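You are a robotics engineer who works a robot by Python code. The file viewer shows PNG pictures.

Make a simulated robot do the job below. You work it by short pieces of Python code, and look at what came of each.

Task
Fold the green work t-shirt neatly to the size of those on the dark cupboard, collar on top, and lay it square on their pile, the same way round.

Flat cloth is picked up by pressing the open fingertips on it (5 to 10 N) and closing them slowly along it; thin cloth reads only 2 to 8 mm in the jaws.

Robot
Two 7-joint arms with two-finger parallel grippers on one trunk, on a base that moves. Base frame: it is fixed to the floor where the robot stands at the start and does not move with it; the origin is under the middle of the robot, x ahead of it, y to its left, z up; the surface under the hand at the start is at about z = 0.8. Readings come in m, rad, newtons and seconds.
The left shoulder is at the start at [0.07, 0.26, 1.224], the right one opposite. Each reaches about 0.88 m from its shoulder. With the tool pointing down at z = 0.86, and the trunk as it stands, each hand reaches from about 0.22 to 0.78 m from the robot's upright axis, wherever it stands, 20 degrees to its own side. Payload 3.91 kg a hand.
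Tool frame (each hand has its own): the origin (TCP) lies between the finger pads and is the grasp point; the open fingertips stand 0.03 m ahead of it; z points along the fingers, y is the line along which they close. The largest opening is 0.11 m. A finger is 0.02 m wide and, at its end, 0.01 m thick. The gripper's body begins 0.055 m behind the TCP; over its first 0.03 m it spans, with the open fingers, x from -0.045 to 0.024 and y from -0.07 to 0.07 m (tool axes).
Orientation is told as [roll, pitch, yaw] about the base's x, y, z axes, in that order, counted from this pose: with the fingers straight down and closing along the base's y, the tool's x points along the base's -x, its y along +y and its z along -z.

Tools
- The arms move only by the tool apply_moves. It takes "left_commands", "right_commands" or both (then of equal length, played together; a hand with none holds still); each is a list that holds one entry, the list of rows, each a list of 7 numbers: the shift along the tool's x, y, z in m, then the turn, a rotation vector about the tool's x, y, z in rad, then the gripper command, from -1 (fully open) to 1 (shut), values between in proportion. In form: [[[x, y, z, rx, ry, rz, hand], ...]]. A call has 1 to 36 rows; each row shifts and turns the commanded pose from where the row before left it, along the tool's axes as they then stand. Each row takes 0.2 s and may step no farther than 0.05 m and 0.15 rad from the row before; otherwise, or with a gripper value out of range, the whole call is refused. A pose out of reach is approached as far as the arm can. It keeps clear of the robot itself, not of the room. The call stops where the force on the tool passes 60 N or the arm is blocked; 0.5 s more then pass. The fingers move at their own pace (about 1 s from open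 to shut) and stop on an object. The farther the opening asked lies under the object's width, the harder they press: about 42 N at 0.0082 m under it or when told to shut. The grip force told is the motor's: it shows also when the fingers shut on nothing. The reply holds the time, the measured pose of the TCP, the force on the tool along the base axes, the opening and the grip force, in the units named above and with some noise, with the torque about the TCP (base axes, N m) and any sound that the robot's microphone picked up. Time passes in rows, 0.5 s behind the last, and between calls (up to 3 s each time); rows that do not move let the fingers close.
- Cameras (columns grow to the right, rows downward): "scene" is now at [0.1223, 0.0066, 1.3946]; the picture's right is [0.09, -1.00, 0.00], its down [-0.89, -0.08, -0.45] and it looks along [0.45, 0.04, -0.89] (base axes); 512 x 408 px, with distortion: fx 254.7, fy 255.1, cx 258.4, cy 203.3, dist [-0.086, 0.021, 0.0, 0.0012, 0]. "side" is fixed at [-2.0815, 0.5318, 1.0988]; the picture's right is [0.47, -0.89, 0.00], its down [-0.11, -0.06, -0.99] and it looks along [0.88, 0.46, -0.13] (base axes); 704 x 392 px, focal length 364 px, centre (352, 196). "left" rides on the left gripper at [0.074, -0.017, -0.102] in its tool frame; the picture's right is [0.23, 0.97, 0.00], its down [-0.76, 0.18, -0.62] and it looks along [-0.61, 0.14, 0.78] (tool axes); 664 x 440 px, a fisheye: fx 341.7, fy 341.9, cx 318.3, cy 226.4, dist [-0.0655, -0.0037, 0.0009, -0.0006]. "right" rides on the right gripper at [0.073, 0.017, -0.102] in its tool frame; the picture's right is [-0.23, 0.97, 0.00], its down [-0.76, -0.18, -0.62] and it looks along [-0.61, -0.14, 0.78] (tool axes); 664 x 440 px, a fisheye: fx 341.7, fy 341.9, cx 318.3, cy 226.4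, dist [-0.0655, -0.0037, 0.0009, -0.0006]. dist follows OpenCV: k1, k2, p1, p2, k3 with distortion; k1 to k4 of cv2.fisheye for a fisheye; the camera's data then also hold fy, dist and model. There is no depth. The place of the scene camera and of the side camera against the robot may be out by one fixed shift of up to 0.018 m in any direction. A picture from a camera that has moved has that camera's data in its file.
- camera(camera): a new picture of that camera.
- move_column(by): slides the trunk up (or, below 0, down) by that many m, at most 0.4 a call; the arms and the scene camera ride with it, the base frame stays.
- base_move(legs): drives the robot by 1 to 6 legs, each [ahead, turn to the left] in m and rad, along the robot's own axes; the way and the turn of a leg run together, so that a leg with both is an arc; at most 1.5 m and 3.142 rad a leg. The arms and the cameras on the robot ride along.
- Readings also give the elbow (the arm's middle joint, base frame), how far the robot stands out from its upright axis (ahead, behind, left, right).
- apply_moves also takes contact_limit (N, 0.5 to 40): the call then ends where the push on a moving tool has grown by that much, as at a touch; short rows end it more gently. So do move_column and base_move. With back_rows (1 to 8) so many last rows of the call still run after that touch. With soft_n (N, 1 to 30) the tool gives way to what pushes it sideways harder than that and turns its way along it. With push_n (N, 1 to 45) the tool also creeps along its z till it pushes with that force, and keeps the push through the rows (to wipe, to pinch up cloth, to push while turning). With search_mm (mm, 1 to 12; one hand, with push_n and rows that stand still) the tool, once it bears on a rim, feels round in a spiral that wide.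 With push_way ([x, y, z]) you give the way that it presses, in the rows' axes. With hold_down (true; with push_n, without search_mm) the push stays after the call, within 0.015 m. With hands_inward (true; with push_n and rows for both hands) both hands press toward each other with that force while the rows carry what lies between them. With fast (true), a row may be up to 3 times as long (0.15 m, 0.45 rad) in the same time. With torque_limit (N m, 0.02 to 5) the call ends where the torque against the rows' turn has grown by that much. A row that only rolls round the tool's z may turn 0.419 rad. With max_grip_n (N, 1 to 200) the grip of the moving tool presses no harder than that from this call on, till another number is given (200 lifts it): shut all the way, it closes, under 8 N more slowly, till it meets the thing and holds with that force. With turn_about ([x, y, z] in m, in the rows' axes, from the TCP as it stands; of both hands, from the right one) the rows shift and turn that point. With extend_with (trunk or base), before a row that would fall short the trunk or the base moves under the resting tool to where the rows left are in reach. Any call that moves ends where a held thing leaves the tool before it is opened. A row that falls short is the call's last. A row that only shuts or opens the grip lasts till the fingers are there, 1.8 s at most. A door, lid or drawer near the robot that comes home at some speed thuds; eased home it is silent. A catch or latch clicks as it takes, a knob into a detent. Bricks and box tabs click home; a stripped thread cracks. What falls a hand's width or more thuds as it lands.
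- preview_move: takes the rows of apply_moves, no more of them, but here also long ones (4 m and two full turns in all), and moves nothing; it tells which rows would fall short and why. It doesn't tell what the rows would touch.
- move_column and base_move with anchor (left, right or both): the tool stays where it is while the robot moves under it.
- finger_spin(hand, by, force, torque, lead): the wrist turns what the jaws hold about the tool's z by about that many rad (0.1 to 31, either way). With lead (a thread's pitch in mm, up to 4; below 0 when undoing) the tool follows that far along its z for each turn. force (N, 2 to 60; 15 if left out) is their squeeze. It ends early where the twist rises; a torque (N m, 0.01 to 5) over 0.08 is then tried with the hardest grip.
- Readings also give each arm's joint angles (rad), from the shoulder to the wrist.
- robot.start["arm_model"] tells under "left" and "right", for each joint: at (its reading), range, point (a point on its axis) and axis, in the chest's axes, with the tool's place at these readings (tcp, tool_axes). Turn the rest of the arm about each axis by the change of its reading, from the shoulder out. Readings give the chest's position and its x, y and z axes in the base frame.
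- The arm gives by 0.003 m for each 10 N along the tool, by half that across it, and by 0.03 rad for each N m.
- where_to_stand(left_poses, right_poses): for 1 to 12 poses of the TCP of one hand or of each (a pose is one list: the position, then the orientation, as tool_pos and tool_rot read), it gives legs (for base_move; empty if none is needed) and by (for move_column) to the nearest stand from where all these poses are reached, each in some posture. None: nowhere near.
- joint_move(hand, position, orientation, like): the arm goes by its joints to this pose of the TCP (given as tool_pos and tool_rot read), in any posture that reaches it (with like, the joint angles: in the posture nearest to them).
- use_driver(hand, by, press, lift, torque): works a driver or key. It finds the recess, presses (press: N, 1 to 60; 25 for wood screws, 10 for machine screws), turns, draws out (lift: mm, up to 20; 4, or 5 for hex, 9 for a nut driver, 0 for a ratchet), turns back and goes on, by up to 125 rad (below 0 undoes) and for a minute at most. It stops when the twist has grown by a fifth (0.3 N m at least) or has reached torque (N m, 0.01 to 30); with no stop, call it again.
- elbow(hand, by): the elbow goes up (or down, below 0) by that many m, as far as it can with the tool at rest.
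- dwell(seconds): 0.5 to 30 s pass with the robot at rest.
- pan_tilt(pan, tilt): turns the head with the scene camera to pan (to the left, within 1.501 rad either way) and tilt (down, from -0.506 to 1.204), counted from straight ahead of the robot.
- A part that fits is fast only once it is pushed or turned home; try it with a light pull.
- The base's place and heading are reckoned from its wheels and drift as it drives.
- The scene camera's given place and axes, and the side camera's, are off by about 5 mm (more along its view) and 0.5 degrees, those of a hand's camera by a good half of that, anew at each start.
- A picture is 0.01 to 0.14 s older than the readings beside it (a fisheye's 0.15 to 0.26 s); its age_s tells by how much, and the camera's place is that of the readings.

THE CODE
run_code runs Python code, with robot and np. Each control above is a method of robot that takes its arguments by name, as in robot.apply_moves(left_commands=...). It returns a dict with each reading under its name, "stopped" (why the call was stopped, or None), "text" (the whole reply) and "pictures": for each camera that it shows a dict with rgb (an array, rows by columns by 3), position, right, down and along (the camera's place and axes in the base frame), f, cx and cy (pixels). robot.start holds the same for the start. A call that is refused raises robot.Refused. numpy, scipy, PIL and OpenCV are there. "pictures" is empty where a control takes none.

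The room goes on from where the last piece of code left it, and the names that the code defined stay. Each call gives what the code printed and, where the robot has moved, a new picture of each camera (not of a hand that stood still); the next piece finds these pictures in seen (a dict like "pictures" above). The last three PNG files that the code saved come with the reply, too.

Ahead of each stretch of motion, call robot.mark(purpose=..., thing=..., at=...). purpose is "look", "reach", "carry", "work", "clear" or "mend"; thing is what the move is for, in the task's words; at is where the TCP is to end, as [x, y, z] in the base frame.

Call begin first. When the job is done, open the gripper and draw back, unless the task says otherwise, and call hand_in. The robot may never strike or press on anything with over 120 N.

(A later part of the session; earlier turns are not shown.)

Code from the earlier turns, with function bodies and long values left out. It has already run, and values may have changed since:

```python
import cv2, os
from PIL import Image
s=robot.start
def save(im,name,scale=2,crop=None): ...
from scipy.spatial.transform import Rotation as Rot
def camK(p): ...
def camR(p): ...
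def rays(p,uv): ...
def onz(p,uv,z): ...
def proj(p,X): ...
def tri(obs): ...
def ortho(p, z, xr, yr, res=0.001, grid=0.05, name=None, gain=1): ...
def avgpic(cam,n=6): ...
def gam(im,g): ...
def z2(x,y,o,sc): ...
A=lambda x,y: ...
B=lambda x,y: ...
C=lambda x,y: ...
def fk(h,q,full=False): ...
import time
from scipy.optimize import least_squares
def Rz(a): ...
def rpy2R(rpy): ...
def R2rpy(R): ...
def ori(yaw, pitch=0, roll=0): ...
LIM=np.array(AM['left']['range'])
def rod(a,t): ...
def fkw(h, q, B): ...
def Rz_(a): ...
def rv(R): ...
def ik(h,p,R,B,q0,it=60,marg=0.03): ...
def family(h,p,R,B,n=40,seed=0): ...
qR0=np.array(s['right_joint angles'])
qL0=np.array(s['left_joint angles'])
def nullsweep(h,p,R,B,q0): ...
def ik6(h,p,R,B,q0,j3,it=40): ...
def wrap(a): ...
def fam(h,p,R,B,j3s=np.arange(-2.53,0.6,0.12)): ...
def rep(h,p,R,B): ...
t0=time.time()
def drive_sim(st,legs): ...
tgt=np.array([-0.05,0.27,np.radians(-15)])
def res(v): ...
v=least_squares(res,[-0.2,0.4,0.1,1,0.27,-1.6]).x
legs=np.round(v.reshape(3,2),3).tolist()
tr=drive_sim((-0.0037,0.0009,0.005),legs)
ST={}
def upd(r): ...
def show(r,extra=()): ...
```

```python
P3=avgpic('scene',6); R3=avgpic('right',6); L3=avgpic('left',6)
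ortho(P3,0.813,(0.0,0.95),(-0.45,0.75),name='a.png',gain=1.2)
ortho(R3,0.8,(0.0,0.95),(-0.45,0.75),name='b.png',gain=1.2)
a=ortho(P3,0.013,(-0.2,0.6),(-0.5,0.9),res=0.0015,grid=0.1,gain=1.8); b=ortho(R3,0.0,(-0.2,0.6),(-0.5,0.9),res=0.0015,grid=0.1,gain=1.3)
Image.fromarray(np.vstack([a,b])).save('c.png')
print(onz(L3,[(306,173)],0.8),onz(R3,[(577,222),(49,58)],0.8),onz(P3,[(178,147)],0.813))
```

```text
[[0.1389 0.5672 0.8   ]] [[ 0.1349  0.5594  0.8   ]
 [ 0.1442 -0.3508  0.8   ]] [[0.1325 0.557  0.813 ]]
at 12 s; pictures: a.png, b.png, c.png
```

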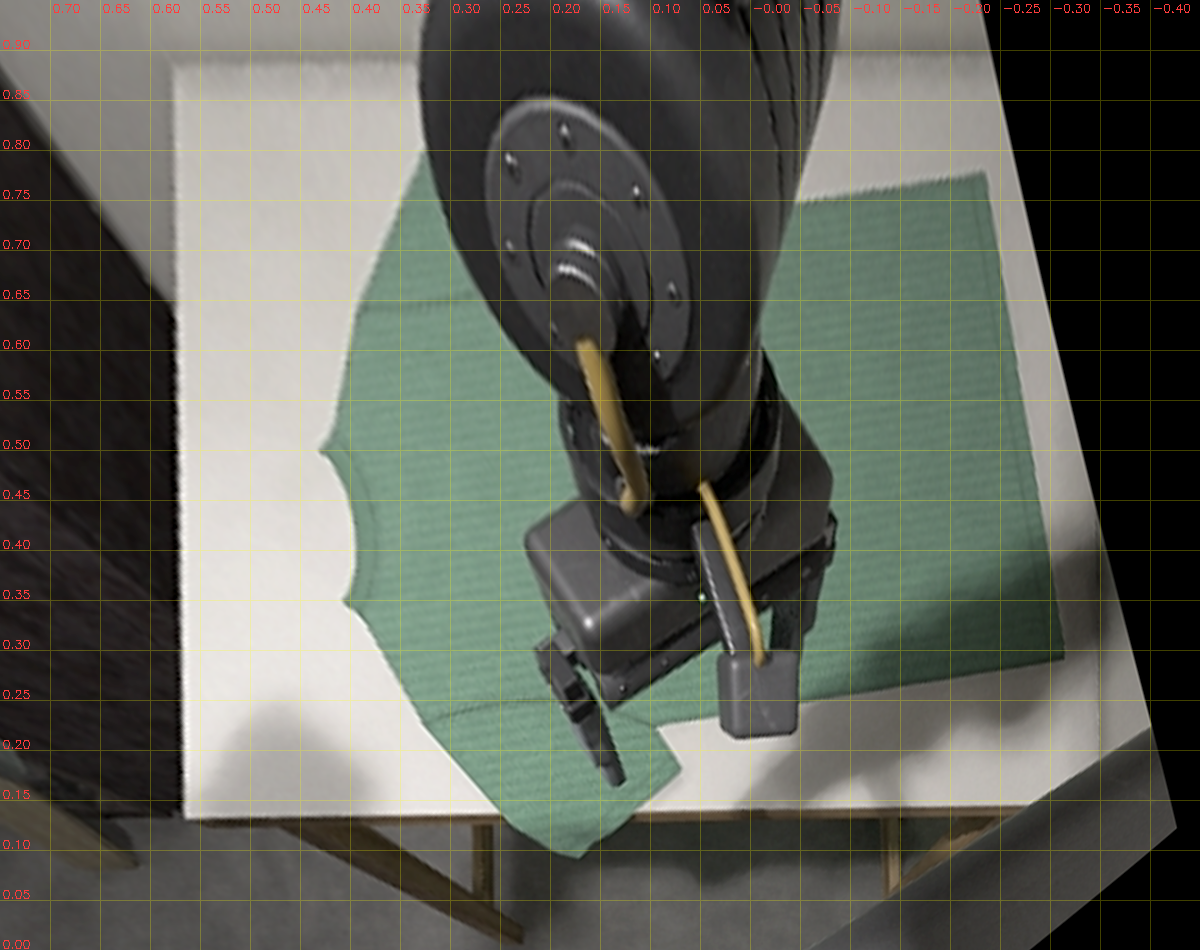

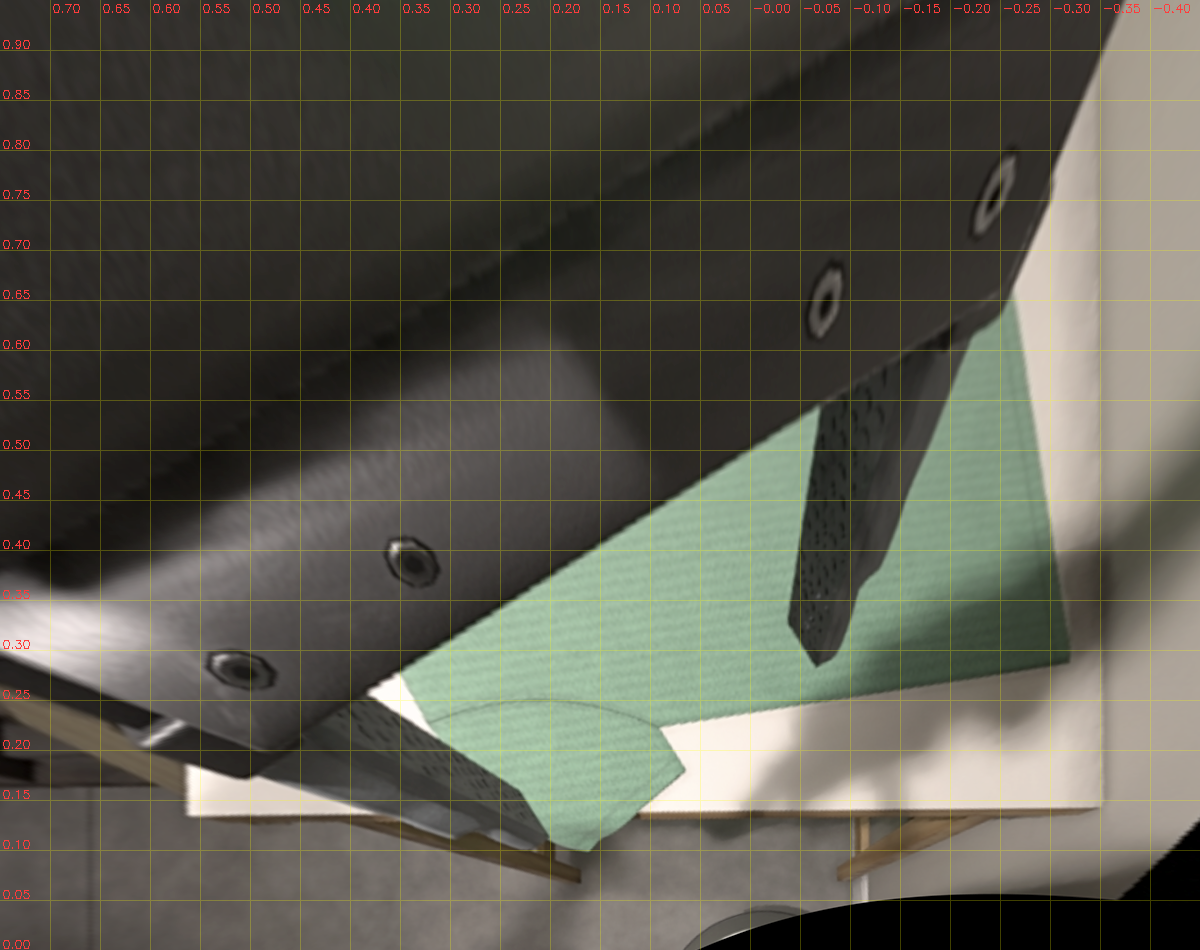

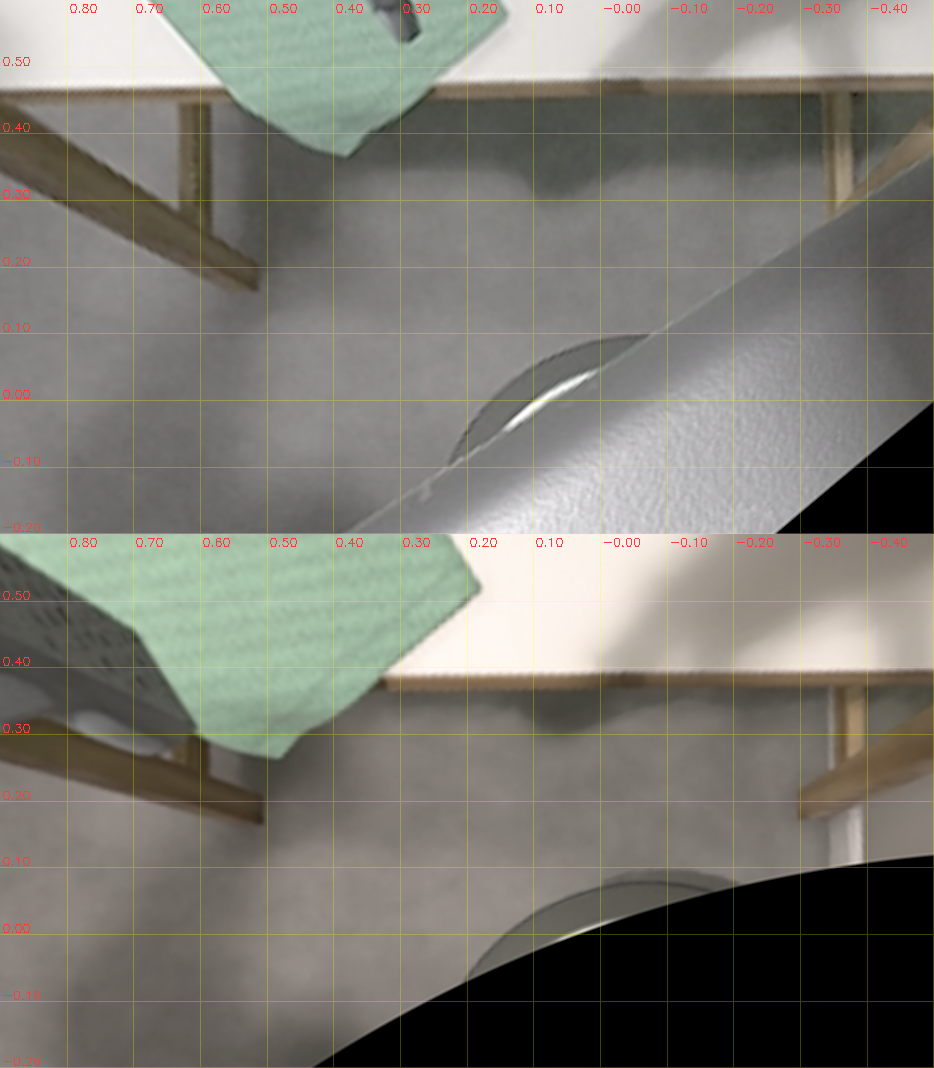

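```python
st0=ST['robot x, y, heading']
def res(v):
    legs=[[v[0],v[1]],[v[2],v[3]]]; e=drive_sim(st0,legs)[-1]-tgt
    return np.r_[100*e,0.3*v[1],3*(v[2]-0.08)]
v=least_squares(res,[0.3,1,0.08,-1.8]).x; legs=np.round(v.reshape(2,2),3).tolist(); print(legs)
tr=drive_sim(st0,legs); print(tr[::5]); print('leg',min(np.hypot(x-0.165,y-0.505) for x,y,h in tr))
assert min(np.hypot(x-0.165,y-0.505) for x,y,h in tr)>0.30
robot.mark(purpose='reach',thing='the green t-shirt (shoulders)',at=[0.641,0.356,0.83])
r=show(robot.base_move(legs=legs))
```

```text
[[0.341, 1.207], [0.058, -2.04]]
[[-0.1949 -0.0497  0.6313]
 [-0.1347  0.0102  0.9331]
 [-0.095   0.0853  1.2348]
 [-0.0793  0.1688  1.5366]
 [-0.0857  0.2394  1.676 ]
 [-0.0835  0.2536  1.166 ]
 [-0.0747  0.265   0.656 ]
 [-0.0615  0.2706  0.146 ]]
leg 0.3185908767416679
time_s: 20.5
left_tool_pos: [0.493, 0.4703, 1.0861]
left_tool_rot: [0.0, 0.002, -0.225]
left_wrist_force: [0.3, -0.3, 0.0]
left_gripper_width: 0.1099
left_finger_force: 0.1
left_joint angles: [2.211, 0.731, -2.112, 1.955, -1.318, 0.398, 2.717]
left_elbow: [0.369, 0.674, 1.39]
right_tool_pos: [0.2273, 0.1177, 1.0732]
right_tool_rot: [-0.002, 0.0, -0.225]
right_wrist_force: [0.5, -0.3, 0.0]
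right_gripper_width: 0.1099
right_finger_force: 0.0
right_joint angles: [2.538, 0.002, -2.183, 2.456, -0.506, 0.274, -2.426]
right_elbow: [0.186, -0.031, 1.525]
robot x, y, heading: [-0.0553, 0.2646, -0.223]
stands out: [0.54, 0.28, 0.57, 0.33]
chest position: [-0.0524, 0.2658, 1.2237]
stops so far: 1
cut short: leg 1
at 21 s; pictures: scene, right, left, side
```

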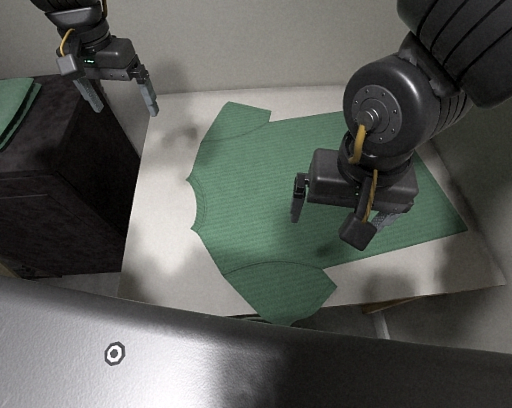

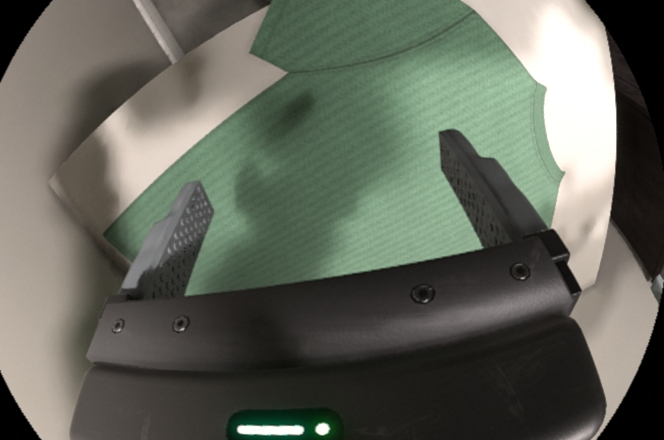

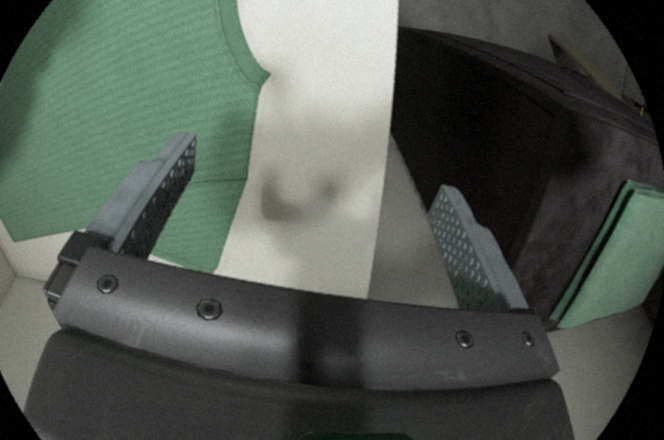

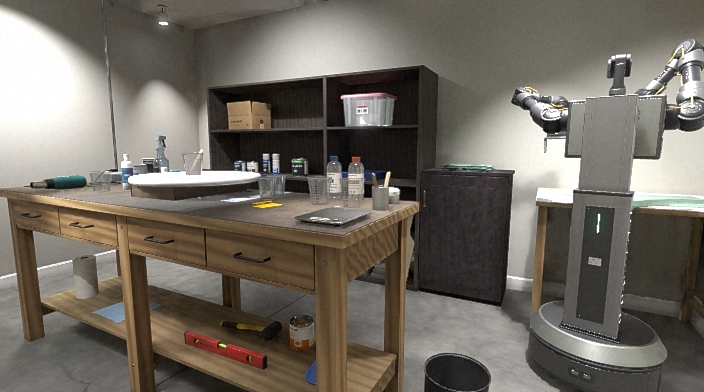

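```python
from scipy.spatial.transform import Slerp
def pose(h): return np.array(ST[h+'_tool_pos'],float),rpy2R(ST[h+'_tool_rot'])
def g(w): return float(np.clip(1-2*w/0.11,-1,1))
GRIP={'left':-1.,'right':-1.}
def torows(h,poses,start=None):
    p,R=start if start is not None else pose(h); rows=[]
    for P,RR,gr in poses:
        rows.append([*(R.T@(np.array(P)-p)),*Rot.from_matrix(R.T@RR).as_rotvec(),gr]); p,R=np.array(P,float),RR
    return [[float(x) for x in r_] for r_ in rows]
def ease(t): return 0.5*t+0.5*(3*t*t-2*t**3)
def path(h,wps,n,start=None,g0=None,smooth=True,ts=None):
    # wps: (pos,R,grip); a smooth curve through them
    from scipy.interpolate import PchipInterpolator
    p,R=start if start is not None else pose(h)
    Ps=np.array([p]+[w[0] for w in wps],float); Rs=Rot.from_matrix([R]+[w[1] for w in wps]); G=[GRIP[h] if g0 is None else g0]+[w[2] for w in wps]
    if ts is None:
        d=np.maximum(np.linalg.norm(np.diff(Ps,axis=0),axis=1),0.3*(Rs[:-1].inv()*Rs[1:]).magnitude())+1e-4; ts=np.r_[0,np.cumsum(d)]/d.sum()
    t=np.clip(ease(np.arange(1,n+1)/n),0,1); ts=np.array(ts,float); ts[-1]=1
    P=PchipInterpolator(ts,Ps)(t) if smooth and len(ts)>2 else np.array([np.interp(t,ts,Ps[:,i]) for i in range(3)]).T
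    return list(zip(P,Slerp(ts,Rs)(t).as_matrix(),np.interp(t,ts,G)))
def cmds(L,R):
    kw={}
    if L is not None: kw['left_commands']=[torows('left',L)]
    if R is not None: kw['right_commands']=[torows('right',R)]
    for k,v_ in kw.items():
        a=np.array(v_[0]); print(k,len(a),'max step',np.round(np.linalg.norm(a[:,:3],axis=1).max(),3),np.round(np.linalg.norm(a[:,3:6],axis=1).max(),3))
    return kw
def prev(L=None,R=None):
    t=robot.preview_move(**cmds(L,R))['text']; print('PREVIEW:',t); return t
def go(L=None,R=None,**k):
    r=robot.apply_moves(**cmds(L,R),**k)
    if L is not None: GRIP['left']=L[-1][2]
    if R is not None: GRIP['right']=R[-1][2]
    return show(r)
def base():
    b=ST['robot x, y, heading']; c=ST['chest position']; return (c[0],c[1],b[2],c[2])
P4=avgpic('scene',4); R4=avgpic('right',4); L4=avgpic('left',4)
ortho(P4,0.813,(0.05,0.95),(-0.45,0.65),name='a.png',gain=1.2)
ortho(R4,0.8,(0.05,0.95),(-0.45,0.65),name='b.png',gain=1.2)
ortho(L4,0.8,(0.05,0.95),(-0.45,0.65),name='c.png',gain=1.2)
pl=path('left',[((0.635,0.345,0.88),ori(5),g(0.05))],12); pr=path('right',[((0.27,0.27,0.97),ori(0),g(0.06)),((0.25,0.295,0.88),ori(5),g(0.05))],12)
prev(pl,pr)
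for nm,h,p,R in [('R','right',(0.25,0.295,0.83),ori(5)),('R2','right',(0.29,0.48,0.84),ori(0)),('L','left',(0.635,0.345,0.83),ori(5)),('L2','left',(0.68,0.48,0.84),ori(0))]: print(nm,rep(h,p,R,base()))
```

```text
left_commands 12 max step 0.029 0.032
right_commands 12 max step 0.029 0.035
PREVIEW: every row is in reach
R j3 -1.93 j4 1.77 j7 -2.9 el [0.32 0.08 1.16] | j3 -1.93 j4 1.77 j7 -2.9 el [0.32 0.08 1.16]
R2 no
L j3 -2.53 j4 1.01 j7 3.0 el [0.45 0.45 1.22] | j3 -1.33 j4 0.57 j7 2.2 el [0.44 0.47 1.13] | j3 0.11 j4 0.59 j7 1.6 el [0.4  0.45 1.04] | j3 0.23 j4 0.68 j7 1.5 el [0.39 0.44 1.03]
L2 j3 -2.53 j4 0.83 j7 2.5 el [0.45 0.52 1.21] | j3 -1.93 j4 0.41 j7 2.0 el [0.45 0.5  1.16] | j3 -0.61 j4 0.16 j7 1.4 el [0.44 0.52 1.14] | j3 0.23 j4 0.59 j7 1.0 el [0.41 0.53 1.05]
at 21 s; pictures: scene, side, a.png, b.png, c.png
```

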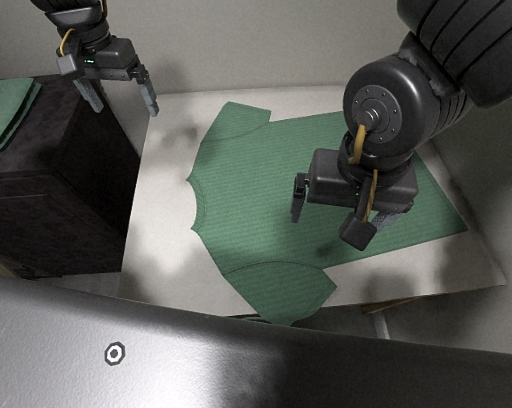

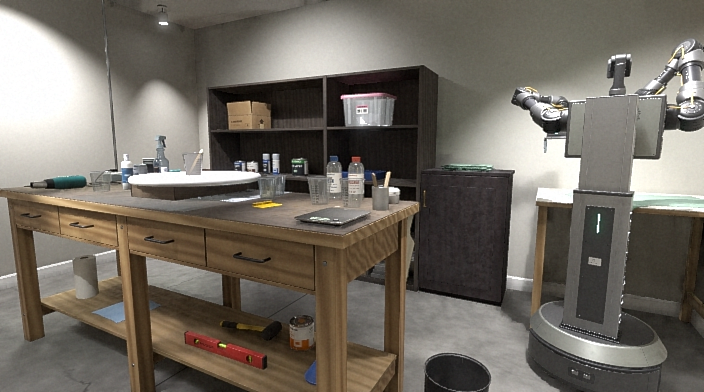

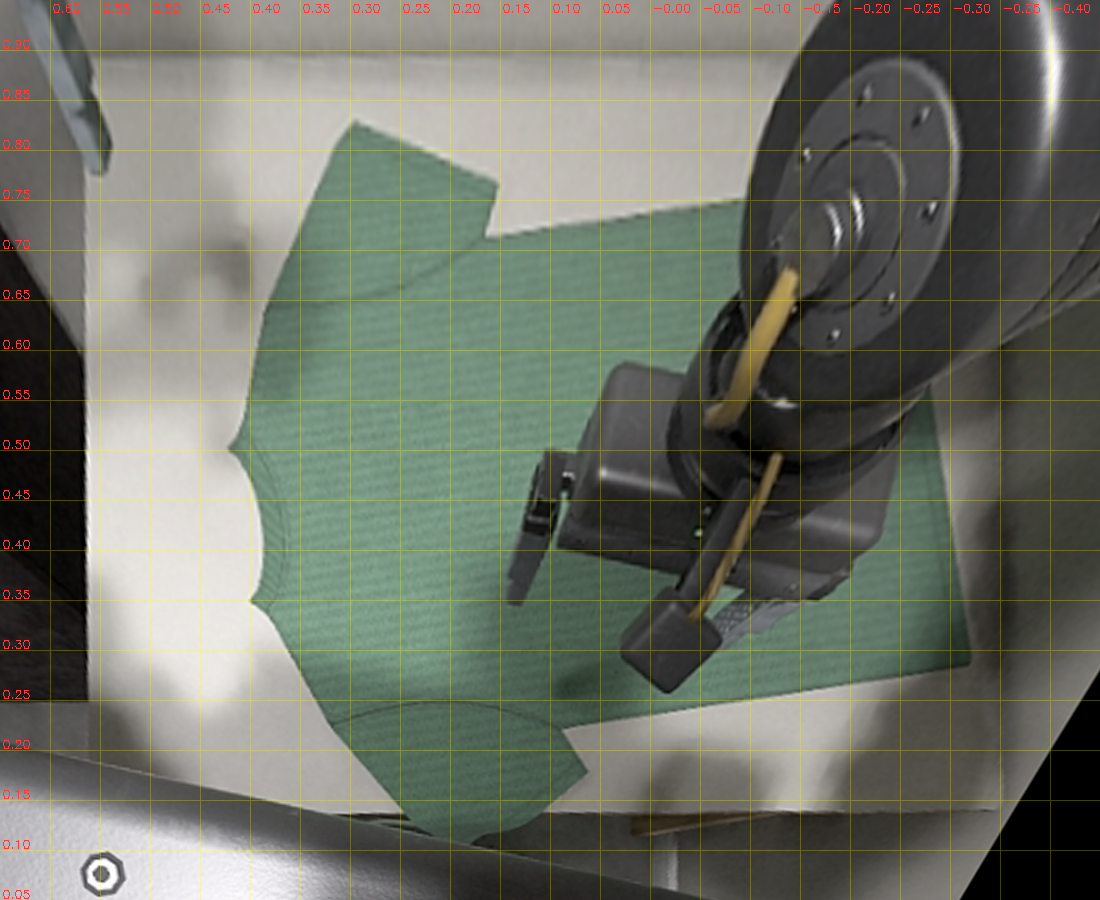

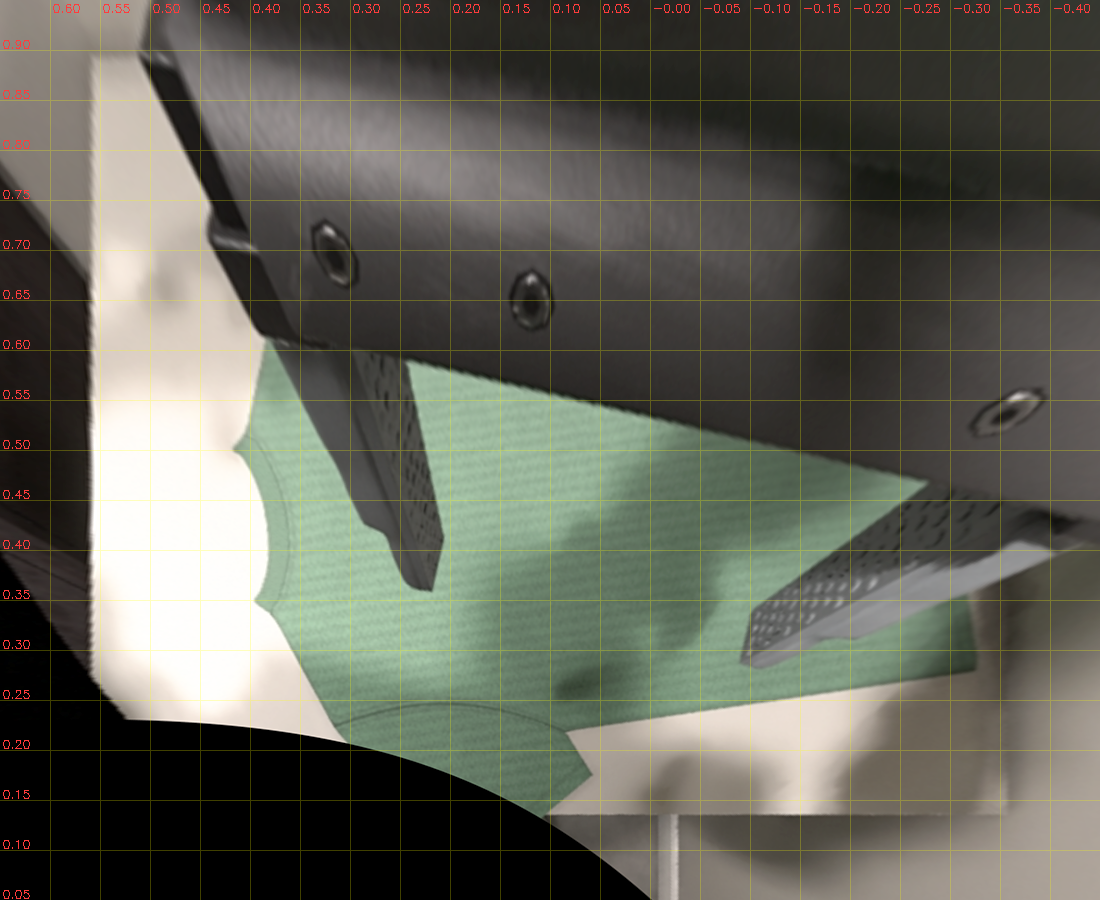

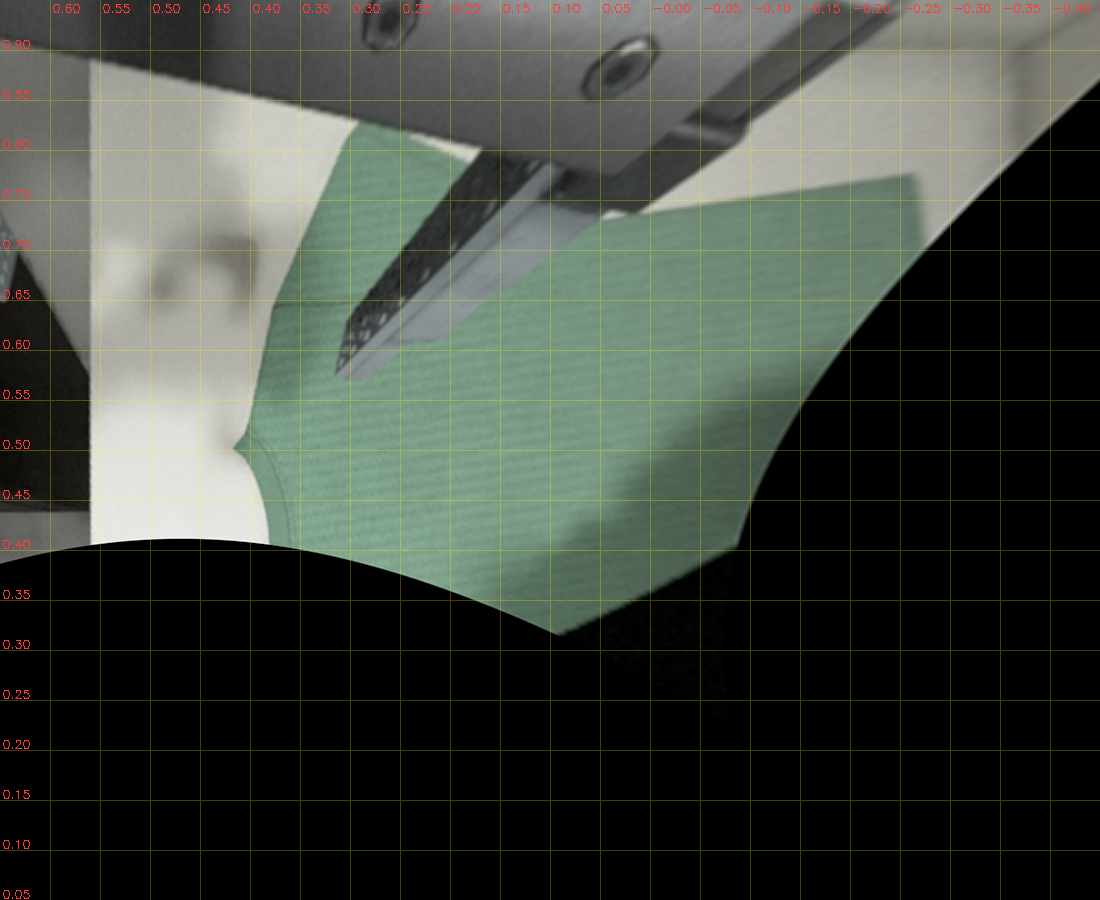

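```python
W0=0.045
Lp=np.array([0.628,0.346]); Rp=np.array([0.252,0.292])
pl=path('left',[((0.60,0.37,0.95),ori(-12),g(0.06)),((*Lp,0.85),ori(-12),g(W0))],12); pr=path('right',[((0.255,0.265,0.96),ori(20),g(0.06)),((*Rp,0.85),ori(28),g(W0))],12)
pl2=path('left',[((*Lp,0.83),ori(-12),1),((0.675,0.47,0.84),ori(-20),1)],10,start=pl[-1][:2]); pr2=path('right',[((*Rp,0.83),ori(28),1),((0.295,0.47,0.84),ori(20),1)],10,start=pr[-1][:2])
t=prev(pl+pl2,pr+pr2)
if 'every row' in t:
    robot.mark(purpose='reach',thing='the green t-shirt (shoulders)',at=[0.628,0.346,0.83])
    r=go(pl,pr)
```

```text
left_commands 22 max step 0.031 0.02
right_commands 22 max step 0.033 0.095
PREVIEW: right hand would fall short: row 10, 11, 12, 13, 17, 18, 19, 20, 21, 22 (row 10: joint 2, 7 at its end (1 is at the shoulder); short by 0.027 m and 0.035 rad; no clear posture reaches the last pose from here; with extend_with the robot looks for a place from which the rows are in reach)
at 21 s; pictures: scene, side
```

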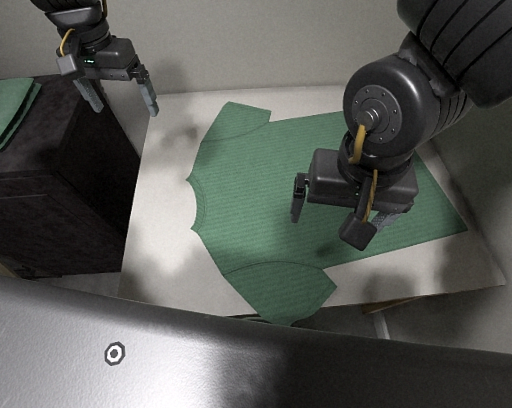

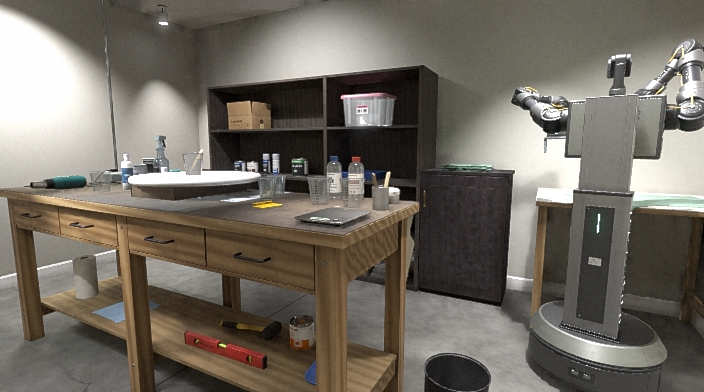

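```python
def xf(Bh,p,R,Bc=None):
    Bc=base() if Bc is None else Bc
    d=Rz_(Bc[2]-Bh[2]); return d@(np.array(p,float)-[Bh[0],Bh[1],Bh[3]])+[Bc[0],Bc[1],Bc[3]], d@R
def short(t):
    import re
    return re.sub(r'; with extend_with[^)]*','',t).replace(' (1 is at the shoulder)','').replace('\n',' // ')
def prevB(Ls=None,Rs=None):
    # lists of (B,pos,R); one long row each
    kw={}
    for h,S in(('left',Ls),('right',Rs)):
        if S: kw[h+'_commands']=[torows(h,[(*xf(B_,p,R),0.) for B_,p,R in S])]
    try: return short(robot.preview_move(**kw)['text'])
    except robot.Refused as e: return 'REFUSED '+str(e)
for B_ in [base(),(-0.052,0.266,0.0,1.2237),(-0.052,0.266,0.1,1.2237),(-0.052,0.266,0.1,1.15),(-0.01,0.26,0.1,1.2237)]:
  print(B_)
  for yr,tilt in((-70,0),(-70,25),(-70,40),(-152,0)):
    Rs=[(B_,(0.255,0.265,0.96),ori(yr*0.6)),(B_,(*Rp,0.85),ori(yr)),(B_,(*Rp,0.83),ori(yr)),(B_,(0.27,0.38,0.84),ori(yr,-tilt/2)),(B_,(0.295,0.47,0.83),ori(yr,-tilt))]
    print('  R',yr,tilt,prevB(Rs=Rs))
  for yl,tilt in((-12,0),(78,0)):
    Ls=[(B_,(0.6,0.37,0.95),ori(yl*0.6)),(B_,(*Lp,0.85),ori(yl)),(B_,(*Lp,0.83),ori(yl)),(B_,(0.675,0.47,0.83),ori(yl-8))]
    print('  L',yl,prevB(Ls=Ls))
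```

```text
(-0.0524, 0.2658, -0.223, 1.2237)
  R -70 0 right hand would fall short: row 4, 5 (row 4: joint 2, 5 at its end; short by 0.057 m and 0.0 rad; no clear posture reaches the last pose from here)
  R -70 25 right hand would fall short: row 5 (row 5: the arm would meet the robot's body; short by 0.075 m and 0.175 rad; no clear posture reaches the last pose from here; it does with the tool turned by [0.244, 0.087, 0.0] rad about the base axes)
  R -70 40 every row is in reach
  R -152 0 right hand would fall short: row 4, 5 (row 4: joint 2, 5 at its end; short by 0.057 m and 0.0 rad; no clear posture reaches the last pose from here)
  L -12 every row is in reach
  L 78 left hand would fall short: row 1, 2, 3, 4 (row 1: joint 5, 7 at its end; short by 0.126 m and 0.663 rad; another posture of the arm reaches the last pose)
(-0.052, 0.266, 0.0, 1.2237)
  R -70 0 right hand would fall short: row 5 (row 5: joint 2, 5 at its end; short by 0.066 m and 0.0 rad; no clear posture reaches the last pose from here; it does with the tool turned by [0.262, 0.035, 0.0] rad about the base axes)
  R -70 25 every row is in reach
  R -70 40 every row is in reach
  R -152 0 right hand would fall short: row 5 (row 5: joint 2, 5 at its end; short by 0.066 m and 0.0 rad; no clear posture reaches the last pose from here; it does with the tool turned by [0.244, 0.07, 0.0] rad about the base axes)
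  L -12 left hand would fall short: row 2, 3, 4 (row 2: joint 3 at its end; short by 0.005 m and 0.0 rad; another posture of the arm reaches the last pose)
  L 78 left hand would fall short: row 1, 2, 3, 4 (row 1: joint 5, 7 at its end; short by 0.183 m and 0.506 rad; another posture of the arm reaches the last pose)
(-0.052, 0.266, 0.1, 1.2237)
  R -70 0 right hand would fall short: row 5 (row 5: joint 2, 5 at its end; short by 0.024 m and 0.0 rad; no clear posture reaches the last pose from here; it does with the tool turned by [0.175, 0.192, 0.0] rad about the base axes)
  R -70 25 every row is in reach
  R -70 40 every row is in reach
  R -152 0 right hand would fall short: row 5 (row 5: joint 2, 5 at its end; short by 0.024 m and 0.0 rad; no clear posture reaches the last pose from here; it does with the tool turned by [0.262, 0.035, 0.0] rad about the base axes)
  L -12 left hand would fall short: row 2, 3, 4 (row 2: joint 3 at its end; short by 0.06 m and 0.052 rad; the last pose is in reach with the trunk moved by -0.15 m)
  L 78 left hand would fall short: row 1, 2, 3, 4 (row 1: joint 5, 7 at its end; short by 0.212 m and 0.436 rad; the last pose is in reach with the trunk moved by -0.15 m)
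(-0.052, 0.266, 0.1, 1.15)
  R -70 0 right hand would fall short: row 5 (row 5: joint 2, 5 at its end; short by 0.024 m and 0.0 rad; no clear posture reaches the last pose from here; it does with the tool turned by [0.175, 0.192, 0.0] rad about the base axes)
  R -70 25 every row is in reach
  R -70 40 every row is in reach
  R -152 0 right hand would fall short: row 5 (row 5: joint 2, 5 at its end; short by 0.024 m and 0.0 rad; no clear posture reaches the last pose from here; it does with the tool turned by [0.262, 0.035, 0.0] rad about the base axes)
  L -12 left hand would fall short: row 2, 3, 4 (row 2: joint 3 at its end; short by 0.048 m and 0.052 rad; the last pose is in reach with the trunk moved by -0.05 m)
  L 78 left hand would fall short: row 1, 2, 3, 4 (row 1: joint 5, 7 at its end; short by 0.197 m and 0.436 rad; the last pose is in reach with the trunk moved by -0.05 m)
(-0.01, 0.26, 0.1, 1.2237)
  R -70 0 right hand would fall short: row 5 (row 5: joint 2, 5 at its end; short by 0.048 m and 0.0 rad; no clear posture reaches the last pose from here; it does with the tool turned by [0.175, 0.192, 0.0] rad about the base axes)
  R -70 25 every row is in reach
  R -70 40 every row is in reach
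  R -152 0 right hand would fall short: row 5 (row 5: joint 2, 5 at its end; short by 0.048 m and 0.0 rad; no clear posture reaches the last pose from here; it does with the tool turned by [0.262, 0.035, 0.0] rad about the base axes)
  L -12 left hand would fall short: row 4 (row 4: joint 3 at its end; short by 0.061 m and 0.07 rad; another posture of the arm reaches the last pose)
  L 78 left hand would fall short: row 1, 2, 3, 4 (row 1: joint 5, 7 at its end; short by 0.222 m and 0.489 rad; another posture of the arm reaches the last pose)
at 21 s; pictures: scene, side
```

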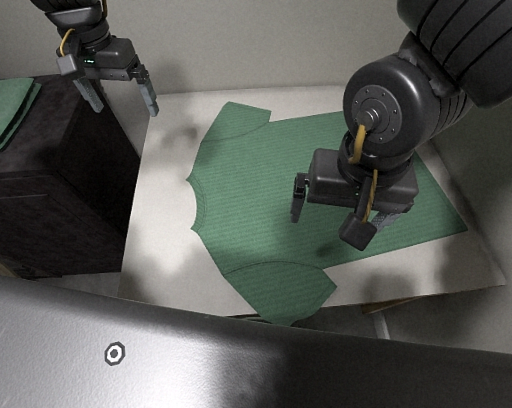

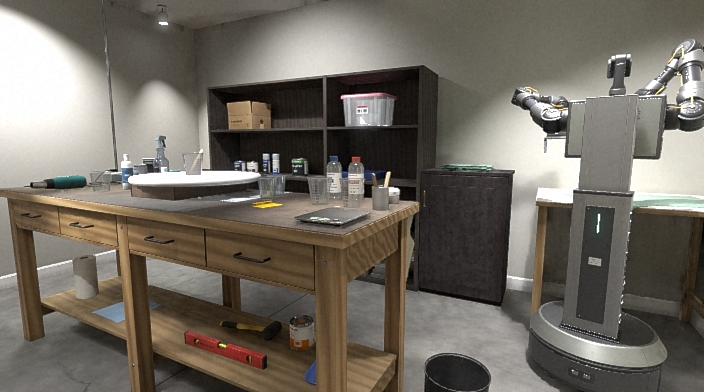

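```python
def tip(p,R,gr): return (np.array(p,float)-0.03*R[:,2],R,gr)
Rp=np.array([0.249,0.308])
pl=path('left',[((0.60,0.37,0.95),ori(-12),g(0.06)),((*Lp,0.85),ori(-12),g(W0))],12); pr=path('right',[((0.255,0.275,0.96),ori(-45),g(0.06)),((*Rp,0.85),ori(-62),g(W0))],12)
for tl in (35,42,50):
    pl2=path('left',[((*Lp,0.83),ori(-12),1),((0.675,0.47,0.835),ori(-20),1)],12,start=pl[-1][:2]); pr2=path('right',[((0.268,0.318,0.83),ori(-62),1),tip((0.315,0.492,0.812),ori(-70,-tl),1)],12,start=pr[-1][:2])
    t=prev(pl+pl2,pr+pr2)
    if 'every row' in t: break
if 'every row' in t:
    robot.mark(purpose='reach',thing='the green t-shirt (shoulders)',at=[0.628,0.346,0.83])
    r=go(pl,pr)
```

```text
left_commands 24 max step 0.031 0.017
right_commands 24 max step 0.031 0.092
PREVIEW: right hand would fall short: row 23, 24 (row 23: the arm would meet the robot's body; short by 0.01 m and 0.035 rad; the last pose is in reach with the trunk moved by -0.2 m; with extend_with the robot looks for a place from which the rows are in reach)
left_commands 24 max step 0.031 0.017
right_commands 24 max step 0.031 0.092
PREVIEW: every row is in reach
left_commands 12 max step 0.031 0.002
right_commands 12 max step 0.031 0.092
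time_s: 23.5
left_tool_pos: [0.6273, 0.3458, 0.85]
left_tool_rot: [0.004, 0.002, -0.213]
left_wrist_force: [0.1, -0.2, 0.1]
left_gripper_width: 0.0448
left_finger_force: 0.1
left_joint angles: [1.587, 0.232, -2.171, 1.002, -1.063, 0.319, 2.431]
left_elbow: [0.452, 0.48, 1.212]
right_tool_pos: [0.2495, 0.3083, 0.8503]
right_tool_rot: [0.0, -0.002, -1.084]
right_wrist_force: [0.3, -0.3, 0.0]
right_gripper_width: 0.044
right_finger_force: 0.1
right_joint angles: [1.468, -0.412, -1.888, 1.763, -1.318, -0.145, -1.684]
right_elbow: [0.321, 0.095, 1.179]
left joints allow a turn about the tool's z of: [5.585, -0.873]
right joints allow a turn about the tool's z of: [4.712, -1.222]
robot x, y, heading: [-0.0553, 0.2646, -0.223]
stands out: [0.7, 0.28, 0.41, 0.34]
chest position: [-0.0529, 0.2657, 1.2235]
stops so far: 1
at 24 s; pictures: scene, right, left, side
```

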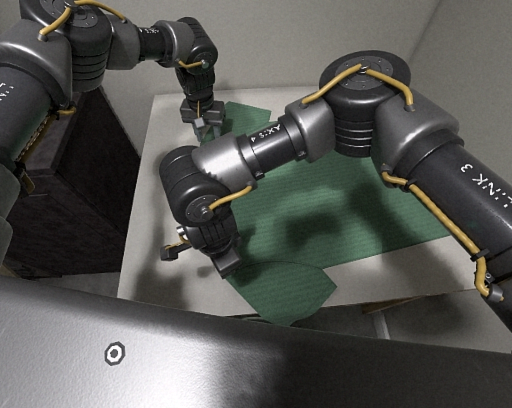

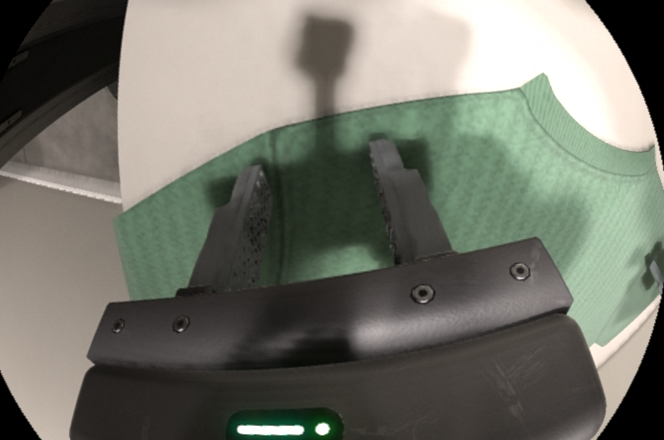

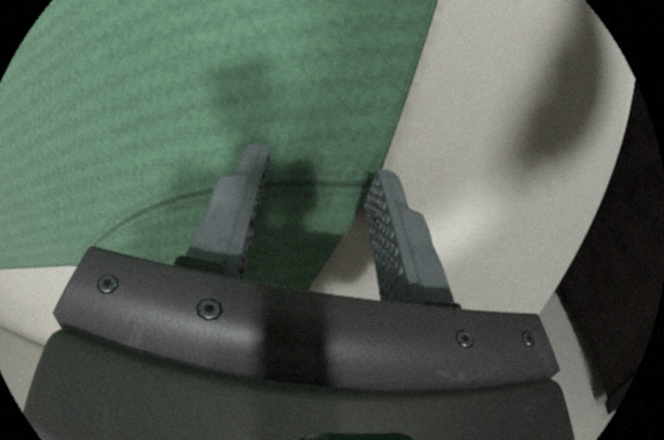

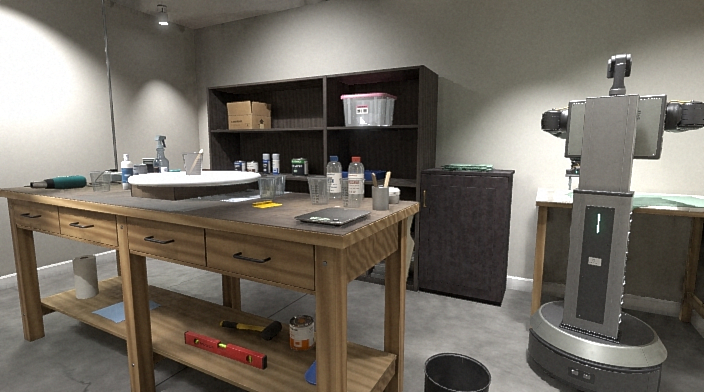

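```python
def foot(p,h,c=None,R=None,w=None,z=0.803,half=0.12,res=0.0004,gain=1.2):
    P,RR=pose(h); c=(P+0.03*RR[:,2])[:2] if c is None else np.array(c); R=RR if R is None else R; w=ST[h+'_gripper_width'] if w is None else w
    xr=(c[0]-half,c[0]+half); yr=(c[1]-half,c[1]+half)
    im=ortho(p,z,xr,yr,res=res,grid=0.02 if half<0.13 else 0.05,gain=gain)
    ey=R[:2,1]/np.linalg.norm(R[:2,1]); ex=np.array([-ey[1],ey[0]])
    for sg in(1,-1):
        q=np.array([c+sg*ey*(w/2+b)+ex*a for a,b in((-.01,0),(.01,0),(.01,.01),(-.01,.01))])
        cv2.polylines(im,[np.c_[(yr[1]-q[:,1])/res,(xr[1]-q[:,0])/res].round().astype(np.int32)],True,(255,0,255),1)
    return im
def two(a,b,name='a.png'):
    hh=min(a.shape[0],b.shape[0]); Image.fromarray(np.hstack([a[:hh],b[:hh]])).save(name)
two(foot(seen['left'],'left'),foot(seen['right'],'right'))
```

```text
at 24 s; pictures: a.png
```

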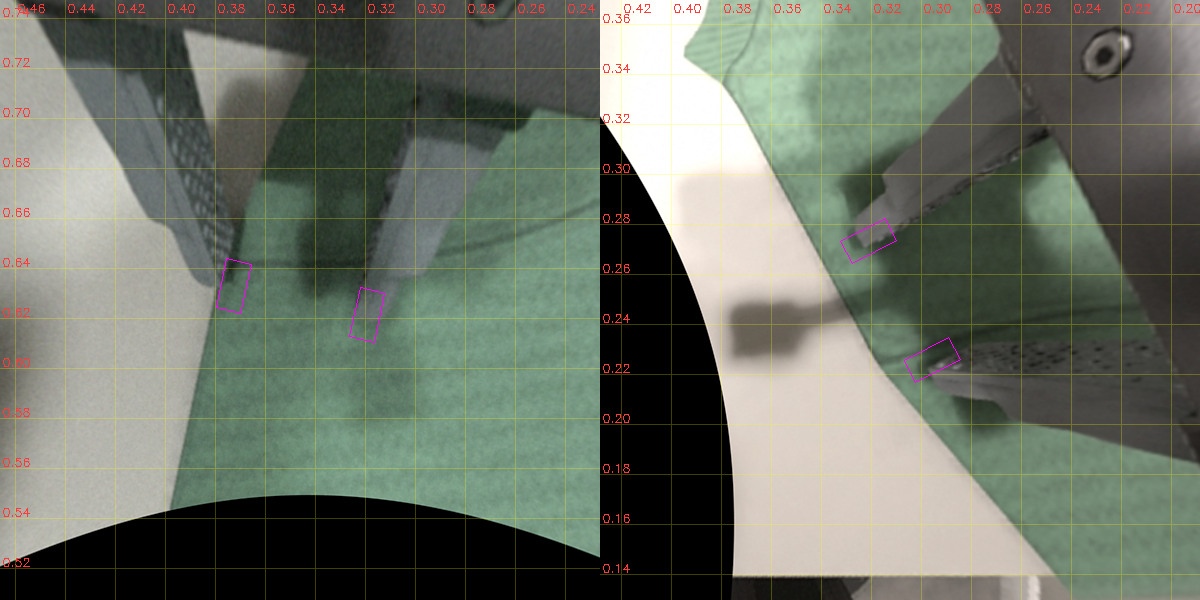

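```python
def hold(h,n,gs=None,d=(0,0,0)):
    p,R=pose(h); gs=[GRIP[h]]*n if gs is None else gs
    return [(p+np.array(d)*(i+1)/n,R,float(gs[i])) for i in range(n)]
robot.mark(purpose='reach',thing='the green t-shirt (shoulders)',at=[0.628,0.346,0.83])
def press(h,dz,n=7):
    p,R=pose(h); return [(p+[0,0,dz*min(1,(i+1)/2)],R,GRIP[h]) for i in range(n)]
r=go(press('left',-0.012),press('right',-0.012),push_n=7)
if min(ST['left_wrist_force'][2],ST['right_wrist_force'][2])>4:
    gs=np.r_[np.linspace(g(W0),1,9)[1:],1,1]
    pR,RR=pose('right'); dR=0.022*RR[:,1]
    Rr=[(pR+dR*min(1,max(0,(i+0.5)/8)),RR,float(gs[i])) for i in range(10)]
    r=go(hold('left',10,gs),Rr,push_n=7)
```

```text
left_commands 7 max step 0.006 0.0
right_commands 7 max step 0.006 0.0
time_s: 25.2
left_tool_pos: [0.6279, 0.3461, 0.8319]
left_tool_rot: [0.0, -0.002, -0.213]
left_wrist_force: [-0.5, 0.2, 6.6]
left_mean force: [-0.36, 0.14, 5.05]
left_gripper_width: 0.0448
left_finger_force: 0.1
left_joint angles: [1.546, 0.22, -2.175, 0.955, -1.04, 0.316, 2.412]
left_elbow: [0.451, 0.476, 1.197]
right_tool_pos: [0.2489, 0.308, 0.8324]
right_tool_rot: [0.002, -0.004, -1.082]
right_wrist_force: [1.0, -0.7, 6.0]
right_mean force: [1.0, -0.67, 5.52]
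right_gripper_width: 0.044
right_finger_force: 0.0
right_joint angles: [1.433, -0.415, -1.929, 1.731, -1.293, -0.173, -1.712]
right_elbow: [0.319, 0.097, 1.167]
left joints allow a turn about the tool's z of: [5.585, -1.047]
right joints allow a turn about the tool's z of: [4.712, -1.222]
robot x, y, heading: [-0.0553, 0.2646, -0.223]
stands out: [0.7, 0.28, 0.4, 0.34]
chest position: [-0.054, 0.2657, 1.2235]
stops so far: 1
left_commands 10 max step 0.0 0.0
right_commands 10 max step 0.003 0.0
time_s: 27.5
left_tool_pos: [0.6267, 0.3448, 0.832]
left_tool_rot: [-0.004, -0.005, -0.209]
left_wrist_force: [-0.5, -0.7, 6.9]
left_gripper_width: 0.0037
left_finger_force: 41.9
left_joint angles: [1.546, 0.227, -2.166, 0.967, -1.038, 0.304, 2.421]
left_elbow: [0.452, 0.478, 1.197]
right_tool_pos: [0.2668, 0.3185, 0.8324]
right_tool_rot: [0.002, -0.005, -1.082]
right_wrist_force: [-1.5, -1.9, 8.3]
right_gripper_width: 0.0033
right_finger_force: 41.6
right_joint angles: [1.436, -0.431, -1.923, 1.637, -1.288, -0.143, -1.785]
right_elbow: [0.317, 0.103, 1.168]
left joints allow a turn about the tool's z of: [5.585, -1.047]
right joints allow a turn about the tool's z of: [4.712, -1.047]
robot x, y, heading: [-0.0553, 0.2646, -0.223]
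stands out: [0.7, 0.28, 0.4, 0.34]
chest position: [-0.0544, 0.2653, 1.2235]
stops so far: 1
at 27 s; pictures: scene, right, left, side
```

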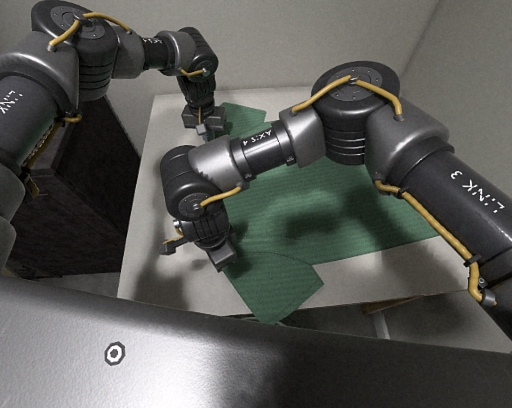

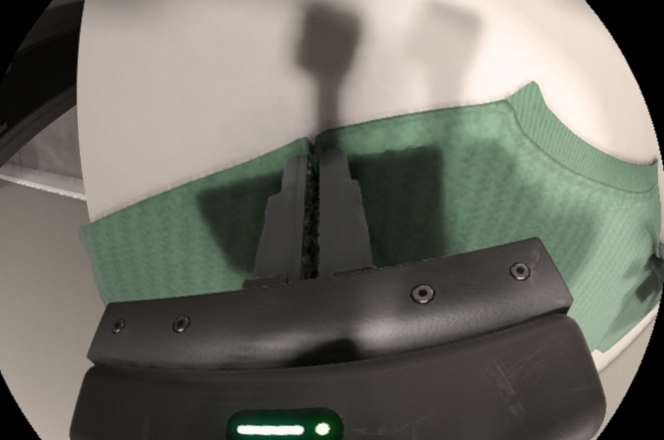

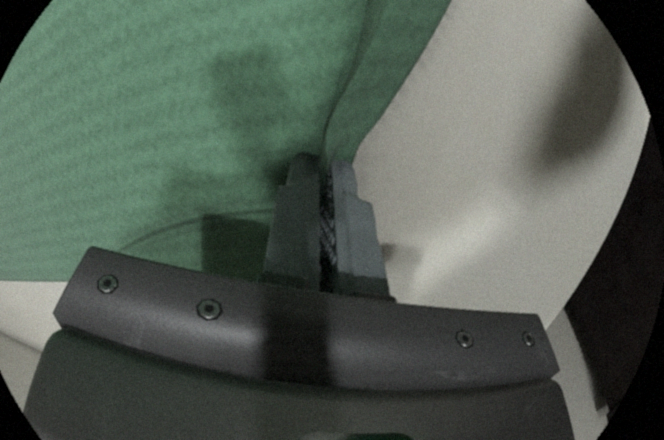

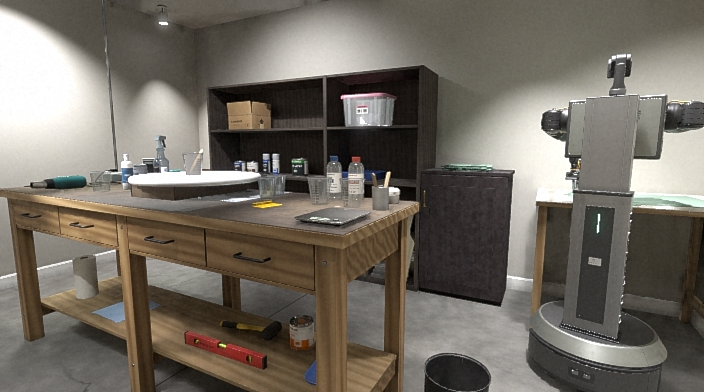

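```python
def zoomhands(name='a.png',crop=(200,60,440,300),sc=3,gl=1.6,gr=1.6):
    o=[]
    for h,gg in(('left',gl),('right',gr)):
        a=avgpic(h,4)['rgb'][crop[1]:crop[3],crop[0]:crop[2]]; o.append(cv2.resize(gam(a,gg),None,fx=sc,fy=sc,interpolation=cv2.INTER_CUBIC))
    two(*o,name=name)
zoomhands()
ortho(avgpic('scene',4),0.813,(0.05,0.95),(-0.45,0.65),name='b.png',gain=1.4)
pl=path('left',[((0.63,0.352,0.838),ori(-12),1),((0.675,0.47,0.838),ori(-20),1)],12); pr=path('right',[((0.27,0.326,0.839),ori(-62,-2),1),tip((0.315,0.492,0.815),ori(-70,-42),1)],12)
t=prev(pl,pr)
```

```text
left_commands 12 max step 0.014 0.016
right_commands 12 max step 0.017 0.078
PREVIEW: every row is in reach
at 27 s; pictures: scene, side, a.png, b.png
```

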